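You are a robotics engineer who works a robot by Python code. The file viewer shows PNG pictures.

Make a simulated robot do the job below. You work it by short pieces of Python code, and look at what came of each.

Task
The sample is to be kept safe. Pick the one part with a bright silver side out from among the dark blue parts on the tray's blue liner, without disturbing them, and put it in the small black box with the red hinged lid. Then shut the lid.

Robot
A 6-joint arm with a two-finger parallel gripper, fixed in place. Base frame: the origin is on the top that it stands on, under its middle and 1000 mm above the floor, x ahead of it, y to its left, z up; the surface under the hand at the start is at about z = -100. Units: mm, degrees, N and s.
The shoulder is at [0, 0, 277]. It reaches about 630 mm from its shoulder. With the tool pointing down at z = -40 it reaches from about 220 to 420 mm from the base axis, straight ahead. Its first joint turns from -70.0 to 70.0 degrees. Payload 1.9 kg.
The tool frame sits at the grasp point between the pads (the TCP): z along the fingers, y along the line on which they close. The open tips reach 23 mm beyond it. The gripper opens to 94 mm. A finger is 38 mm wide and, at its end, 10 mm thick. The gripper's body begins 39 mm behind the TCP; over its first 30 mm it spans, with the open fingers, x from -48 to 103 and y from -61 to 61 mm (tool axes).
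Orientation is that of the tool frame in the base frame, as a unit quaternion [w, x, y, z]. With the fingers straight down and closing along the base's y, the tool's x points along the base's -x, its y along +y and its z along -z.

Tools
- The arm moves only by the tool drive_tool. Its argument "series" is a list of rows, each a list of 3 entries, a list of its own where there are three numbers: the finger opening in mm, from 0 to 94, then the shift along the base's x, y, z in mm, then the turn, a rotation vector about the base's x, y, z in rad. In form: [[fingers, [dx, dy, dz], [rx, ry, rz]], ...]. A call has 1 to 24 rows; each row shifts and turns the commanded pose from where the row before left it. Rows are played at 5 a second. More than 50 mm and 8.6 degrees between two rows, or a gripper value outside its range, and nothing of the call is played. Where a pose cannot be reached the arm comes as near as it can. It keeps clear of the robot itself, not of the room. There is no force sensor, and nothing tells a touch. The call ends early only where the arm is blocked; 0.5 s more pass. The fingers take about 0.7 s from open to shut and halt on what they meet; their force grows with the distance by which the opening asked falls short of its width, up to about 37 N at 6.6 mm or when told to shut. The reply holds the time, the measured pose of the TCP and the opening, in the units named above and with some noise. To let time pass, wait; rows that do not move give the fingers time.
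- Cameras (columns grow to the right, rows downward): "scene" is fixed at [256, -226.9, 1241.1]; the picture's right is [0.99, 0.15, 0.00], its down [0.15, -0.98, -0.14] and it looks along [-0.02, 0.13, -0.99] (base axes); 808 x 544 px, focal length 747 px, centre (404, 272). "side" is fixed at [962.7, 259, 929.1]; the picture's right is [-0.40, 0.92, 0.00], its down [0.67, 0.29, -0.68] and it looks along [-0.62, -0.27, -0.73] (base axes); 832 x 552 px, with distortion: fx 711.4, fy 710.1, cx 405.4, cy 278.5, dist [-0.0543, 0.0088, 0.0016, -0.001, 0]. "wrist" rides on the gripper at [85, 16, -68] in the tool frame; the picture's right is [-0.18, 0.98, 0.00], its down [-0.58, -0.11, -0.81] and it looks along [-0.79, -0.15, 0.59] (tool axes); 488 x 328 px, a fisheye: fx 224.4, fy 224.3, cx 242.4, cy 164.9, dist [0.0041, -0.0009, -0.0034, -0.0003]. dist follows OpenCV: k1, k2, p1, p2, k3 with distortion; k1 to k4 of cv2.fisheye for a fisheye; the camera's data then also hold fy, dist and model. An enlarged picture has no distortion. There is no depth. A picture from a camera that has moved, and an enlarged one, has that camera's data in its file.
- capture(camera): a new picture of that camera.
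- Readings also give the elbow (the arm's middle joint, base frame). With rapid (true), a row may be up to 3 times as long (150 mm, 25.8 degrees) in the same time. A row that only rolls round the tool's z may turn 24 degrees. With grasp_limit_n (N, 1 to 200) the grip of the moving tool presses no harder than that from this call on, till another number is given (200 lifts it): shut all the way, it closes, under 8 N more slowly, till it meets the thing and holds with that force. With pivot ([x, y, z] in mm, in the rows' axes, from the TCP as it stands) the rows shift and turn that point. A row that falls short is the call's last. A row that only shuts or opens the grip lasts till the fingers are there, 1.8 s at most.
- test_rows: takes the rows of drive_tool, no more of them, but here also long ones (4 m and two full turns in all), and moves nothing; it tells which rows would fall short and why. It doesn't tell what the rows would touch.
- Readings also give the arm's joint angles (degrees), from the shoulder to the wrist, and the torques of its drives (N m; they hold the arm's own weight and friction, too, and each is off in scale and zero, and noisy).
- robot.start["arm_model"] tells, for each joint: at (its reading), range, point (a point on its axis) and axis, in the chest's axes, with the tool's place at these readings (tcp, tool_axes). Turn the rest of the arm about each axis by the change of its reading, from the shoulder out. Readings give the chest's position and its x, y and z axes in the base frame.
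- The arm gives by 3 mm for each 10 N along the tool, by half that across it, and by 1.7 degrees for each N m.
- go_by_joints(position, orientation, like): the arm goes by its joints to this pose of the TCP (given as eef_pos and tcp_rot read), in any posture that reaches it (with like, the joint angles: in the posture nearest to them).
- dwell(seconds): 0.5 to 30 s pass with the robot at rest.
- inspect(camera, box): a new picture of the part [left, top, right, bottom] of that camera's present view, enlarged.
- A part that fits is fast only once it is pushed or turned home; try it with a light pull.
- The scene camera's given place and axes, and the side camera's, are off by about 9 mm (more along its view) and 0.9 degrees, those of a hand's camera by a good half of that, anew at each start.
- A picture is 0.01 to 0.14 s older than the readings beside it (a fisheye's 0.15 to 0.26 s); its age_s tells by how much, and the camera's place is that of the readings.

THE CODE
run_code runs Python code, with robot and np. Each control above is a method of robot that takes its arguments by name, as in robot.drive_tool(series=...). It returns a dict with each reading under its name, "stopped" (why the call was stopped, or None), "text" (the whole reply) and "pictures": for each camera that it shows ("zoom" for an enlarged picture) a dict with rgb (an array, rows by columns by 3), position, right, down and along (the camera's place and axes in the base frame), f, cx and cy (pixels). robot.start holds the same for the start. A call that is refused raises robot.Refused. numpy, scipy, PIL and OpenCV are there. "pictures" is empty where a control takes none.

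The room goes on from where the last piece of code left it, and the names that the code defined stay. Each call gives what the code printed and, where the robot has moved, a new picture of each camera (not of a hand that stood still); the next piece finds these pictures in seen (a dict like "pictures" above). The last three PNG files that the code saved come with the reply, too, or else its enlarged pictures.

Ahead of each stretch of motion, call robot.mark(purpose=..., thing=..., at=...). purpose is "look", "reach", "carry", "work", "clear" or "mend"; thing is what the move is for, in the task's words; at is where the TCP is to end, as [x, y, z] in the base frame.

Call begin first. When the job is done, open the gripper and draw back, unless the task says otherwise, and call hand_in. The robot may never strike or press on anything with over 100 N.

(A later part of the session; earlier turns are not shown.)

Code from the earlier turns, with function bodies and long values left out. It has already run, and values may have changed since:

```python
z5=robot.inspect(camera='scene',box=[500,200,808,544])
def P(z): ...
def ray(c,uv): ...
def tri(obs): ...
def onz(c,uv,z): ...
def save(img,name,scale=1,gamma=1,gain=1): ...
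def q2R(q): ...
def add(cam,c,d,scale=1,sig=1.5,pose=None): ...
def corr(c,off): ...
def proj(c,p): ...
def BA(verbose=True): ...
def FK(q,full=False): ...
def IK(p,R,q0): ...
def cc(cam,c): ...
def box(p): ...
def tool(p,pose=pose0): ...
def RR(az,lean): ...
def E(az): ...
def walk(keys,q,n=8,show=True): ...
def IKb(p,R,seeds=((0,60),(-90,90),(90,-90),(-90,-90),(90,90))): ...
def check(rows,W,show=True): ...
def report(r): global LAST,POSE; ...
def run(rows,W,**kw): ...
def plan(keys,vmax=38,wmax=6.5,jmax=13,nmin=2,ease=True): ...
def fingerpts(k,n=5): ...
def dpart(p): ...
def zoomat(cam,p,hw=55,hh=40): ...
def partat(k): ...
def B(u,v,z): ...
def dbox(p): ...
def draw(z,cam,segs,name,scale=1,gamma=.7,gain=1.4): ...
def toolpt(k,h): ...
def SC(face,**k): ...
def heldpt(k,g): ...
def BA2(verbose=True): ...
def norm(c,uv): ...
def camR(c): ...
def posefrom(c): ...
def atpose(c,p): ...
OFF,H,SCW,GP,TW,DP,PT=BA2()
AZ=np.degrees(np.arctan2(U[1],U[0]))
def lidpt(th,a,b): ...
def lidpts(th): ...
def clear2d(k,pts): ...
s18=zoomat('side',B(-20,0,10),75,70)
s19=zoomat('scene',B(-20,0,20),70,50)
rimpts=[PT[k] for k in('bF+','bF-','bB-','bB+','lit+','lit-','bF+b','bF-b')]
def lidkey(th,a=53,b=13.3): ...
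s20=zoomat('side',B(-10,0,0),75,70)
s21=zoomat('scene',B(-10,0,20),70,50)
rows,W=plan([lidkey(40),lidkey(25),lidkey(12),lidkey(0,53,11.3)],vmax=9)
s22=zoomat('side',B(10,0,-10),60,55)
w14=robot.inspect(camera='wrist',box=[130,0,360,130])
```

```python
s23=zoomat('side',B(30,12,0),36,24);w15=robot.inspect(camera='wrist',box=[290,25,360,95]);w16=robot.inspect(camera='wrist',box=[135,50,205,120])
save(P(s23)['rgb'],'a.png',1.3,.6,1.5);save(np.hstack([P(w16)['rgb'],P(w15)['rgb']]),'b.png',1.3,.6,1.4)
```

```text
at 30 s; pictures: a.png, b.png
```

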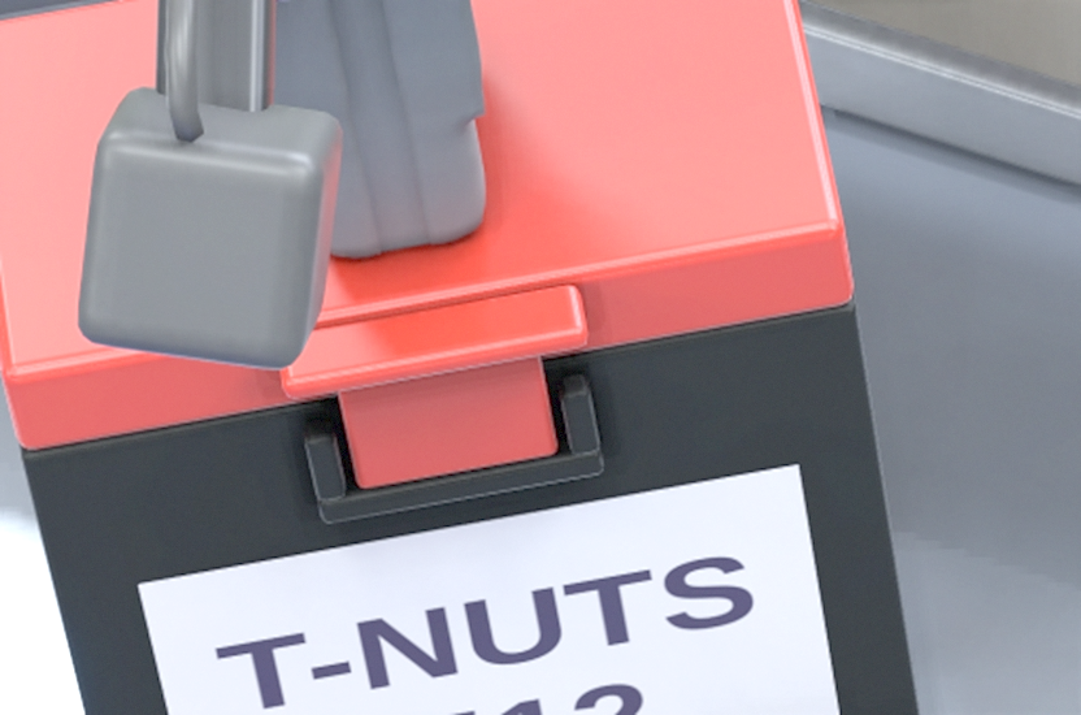

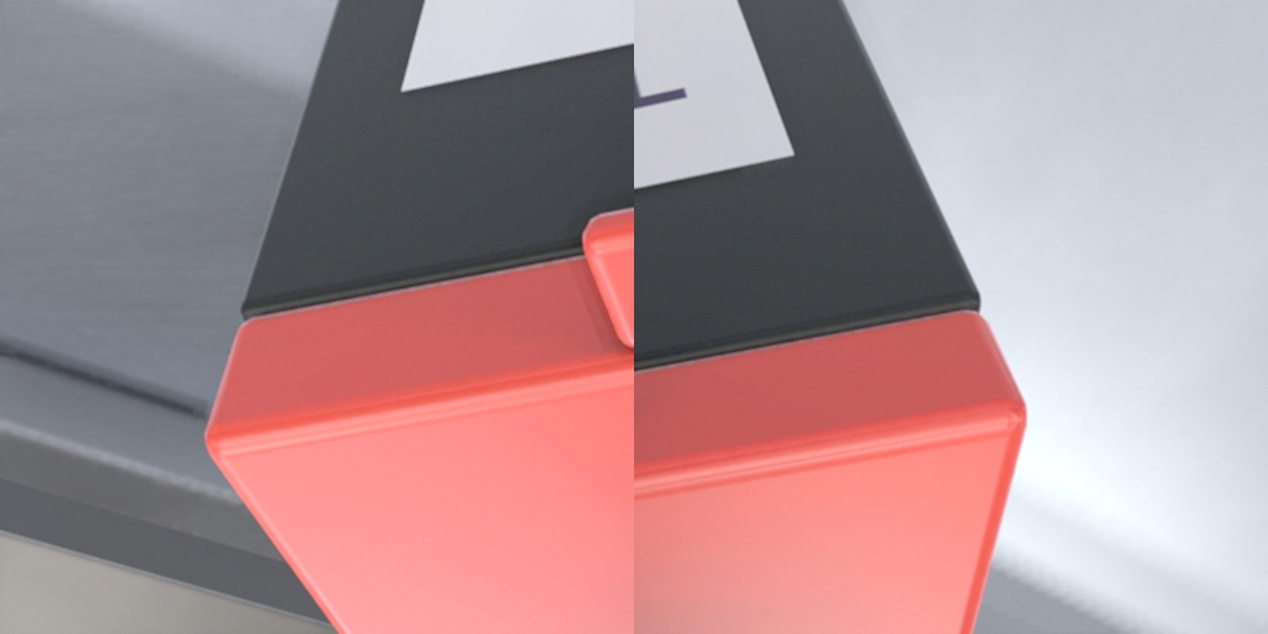

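```python
rows,W=plan([(*B(6,0,65),AZ,5,0),(*B(20,20,120),AZ,3,50),(290,-215,175,AZ+10,0,94)],vmax=34)
check(rows,W,False)
robot.mark(purpose='clear',thing='the shut box',at=[290,-215,175])
r=run(rows,W)
s24=zoomat('side',B(10,0,-10),60,55)
draw(s24,'side',[([PT[k] for k in('bF+','bF-','bF+b','bF-b')],(0,255,0))],'a.png',1.3,.7,1.6)
z5b=robot.inspect(camera='scene',box=[500,200,808,544])
d=np.abs(P(z5b)['rgb'].astype(int)-P(z5)['rgb'].astype(int)).sum(2)
save(np.hstack([P(z5b)['rgb'][:,340:],np.repeat(np.clip(d*2,0,255)[:,340:,None],3,2)]),'b.png',1.2)
```

```text
8 rows: every row is in reach
t 32.1 stopped None pos [ 292.3 -215.8  174.3] err [ 2.3 -0.8 -0.7] rot err [0.06, 0.15, 0.04] open 94.1 
q [36.6, 42.1, 0.0, 87.3, -16.1, 59.4, 80.4] tau [-0.59, -5.85, 0.19, -2.06, 0.19, 0.07, -0.06]
at 32 s; pictures: scene, wrist, side, a.png, b.png
```

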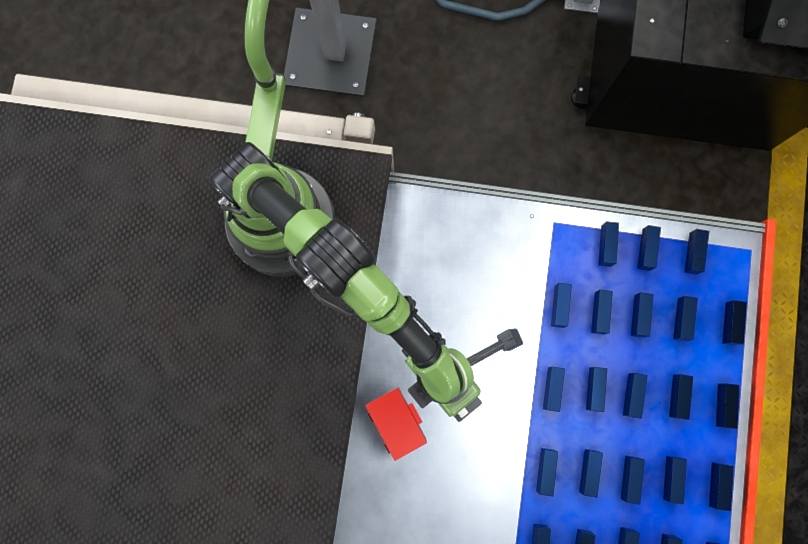

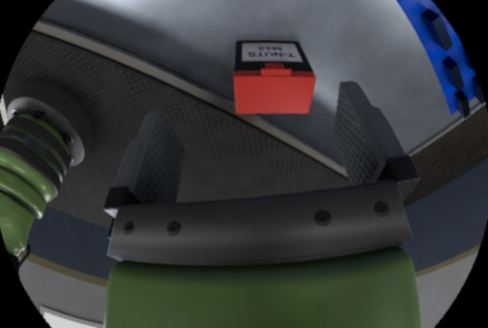

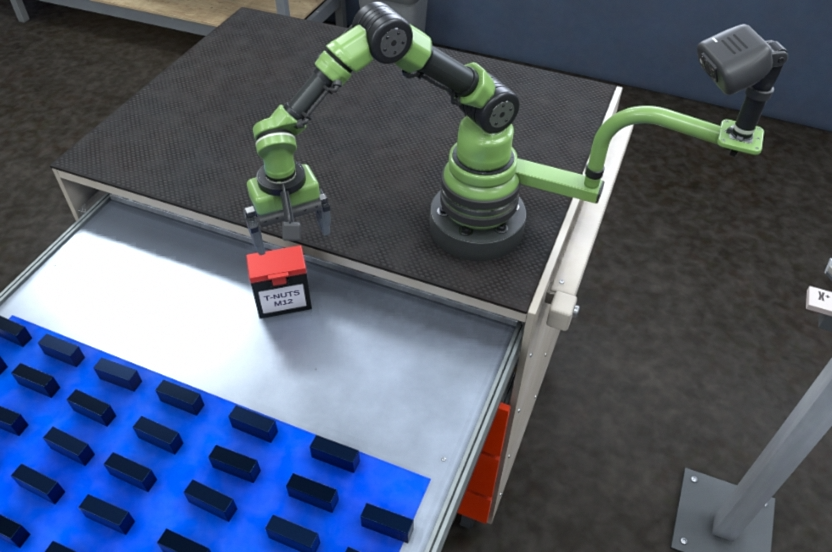

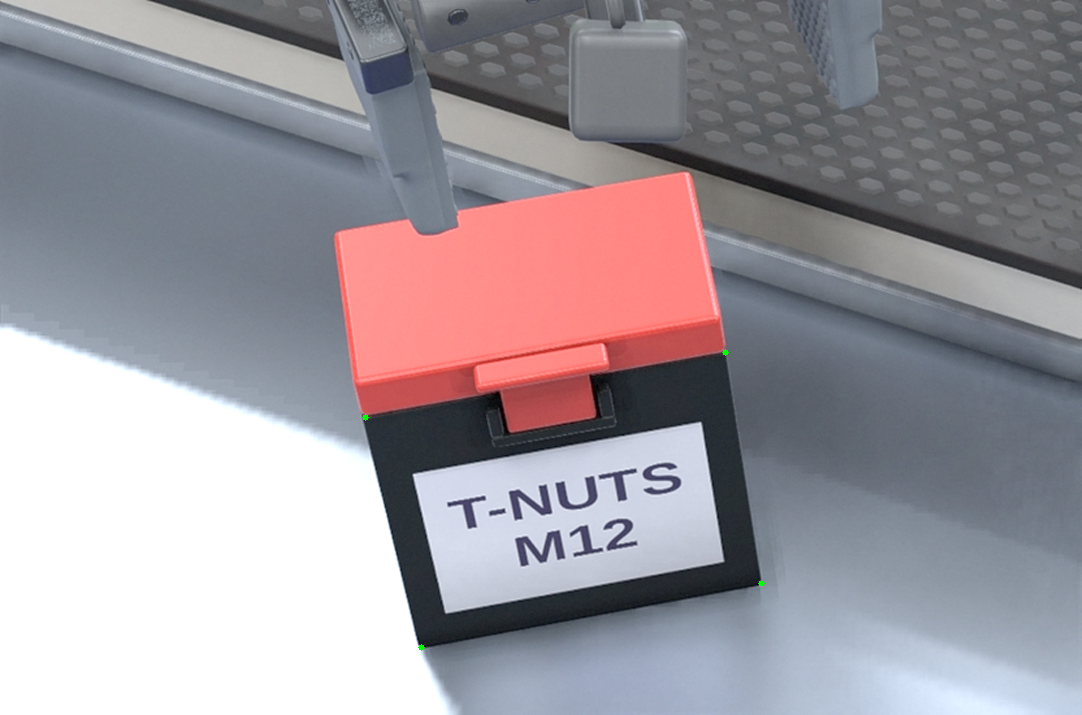

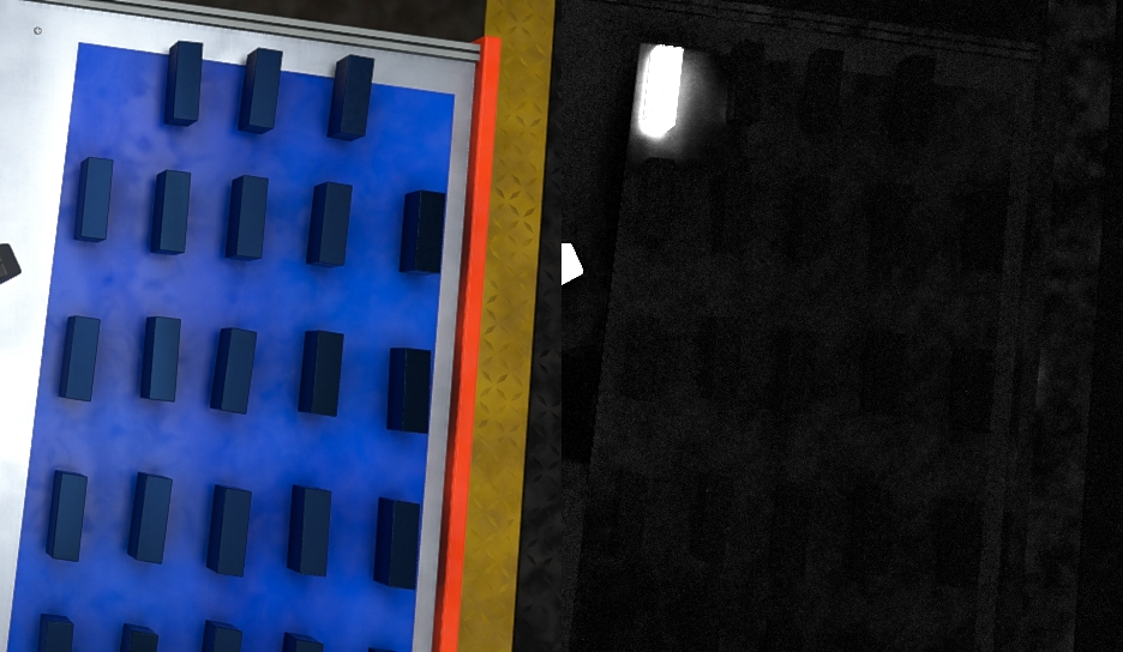

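Request:
hand_in()

```text
Handed in.
```

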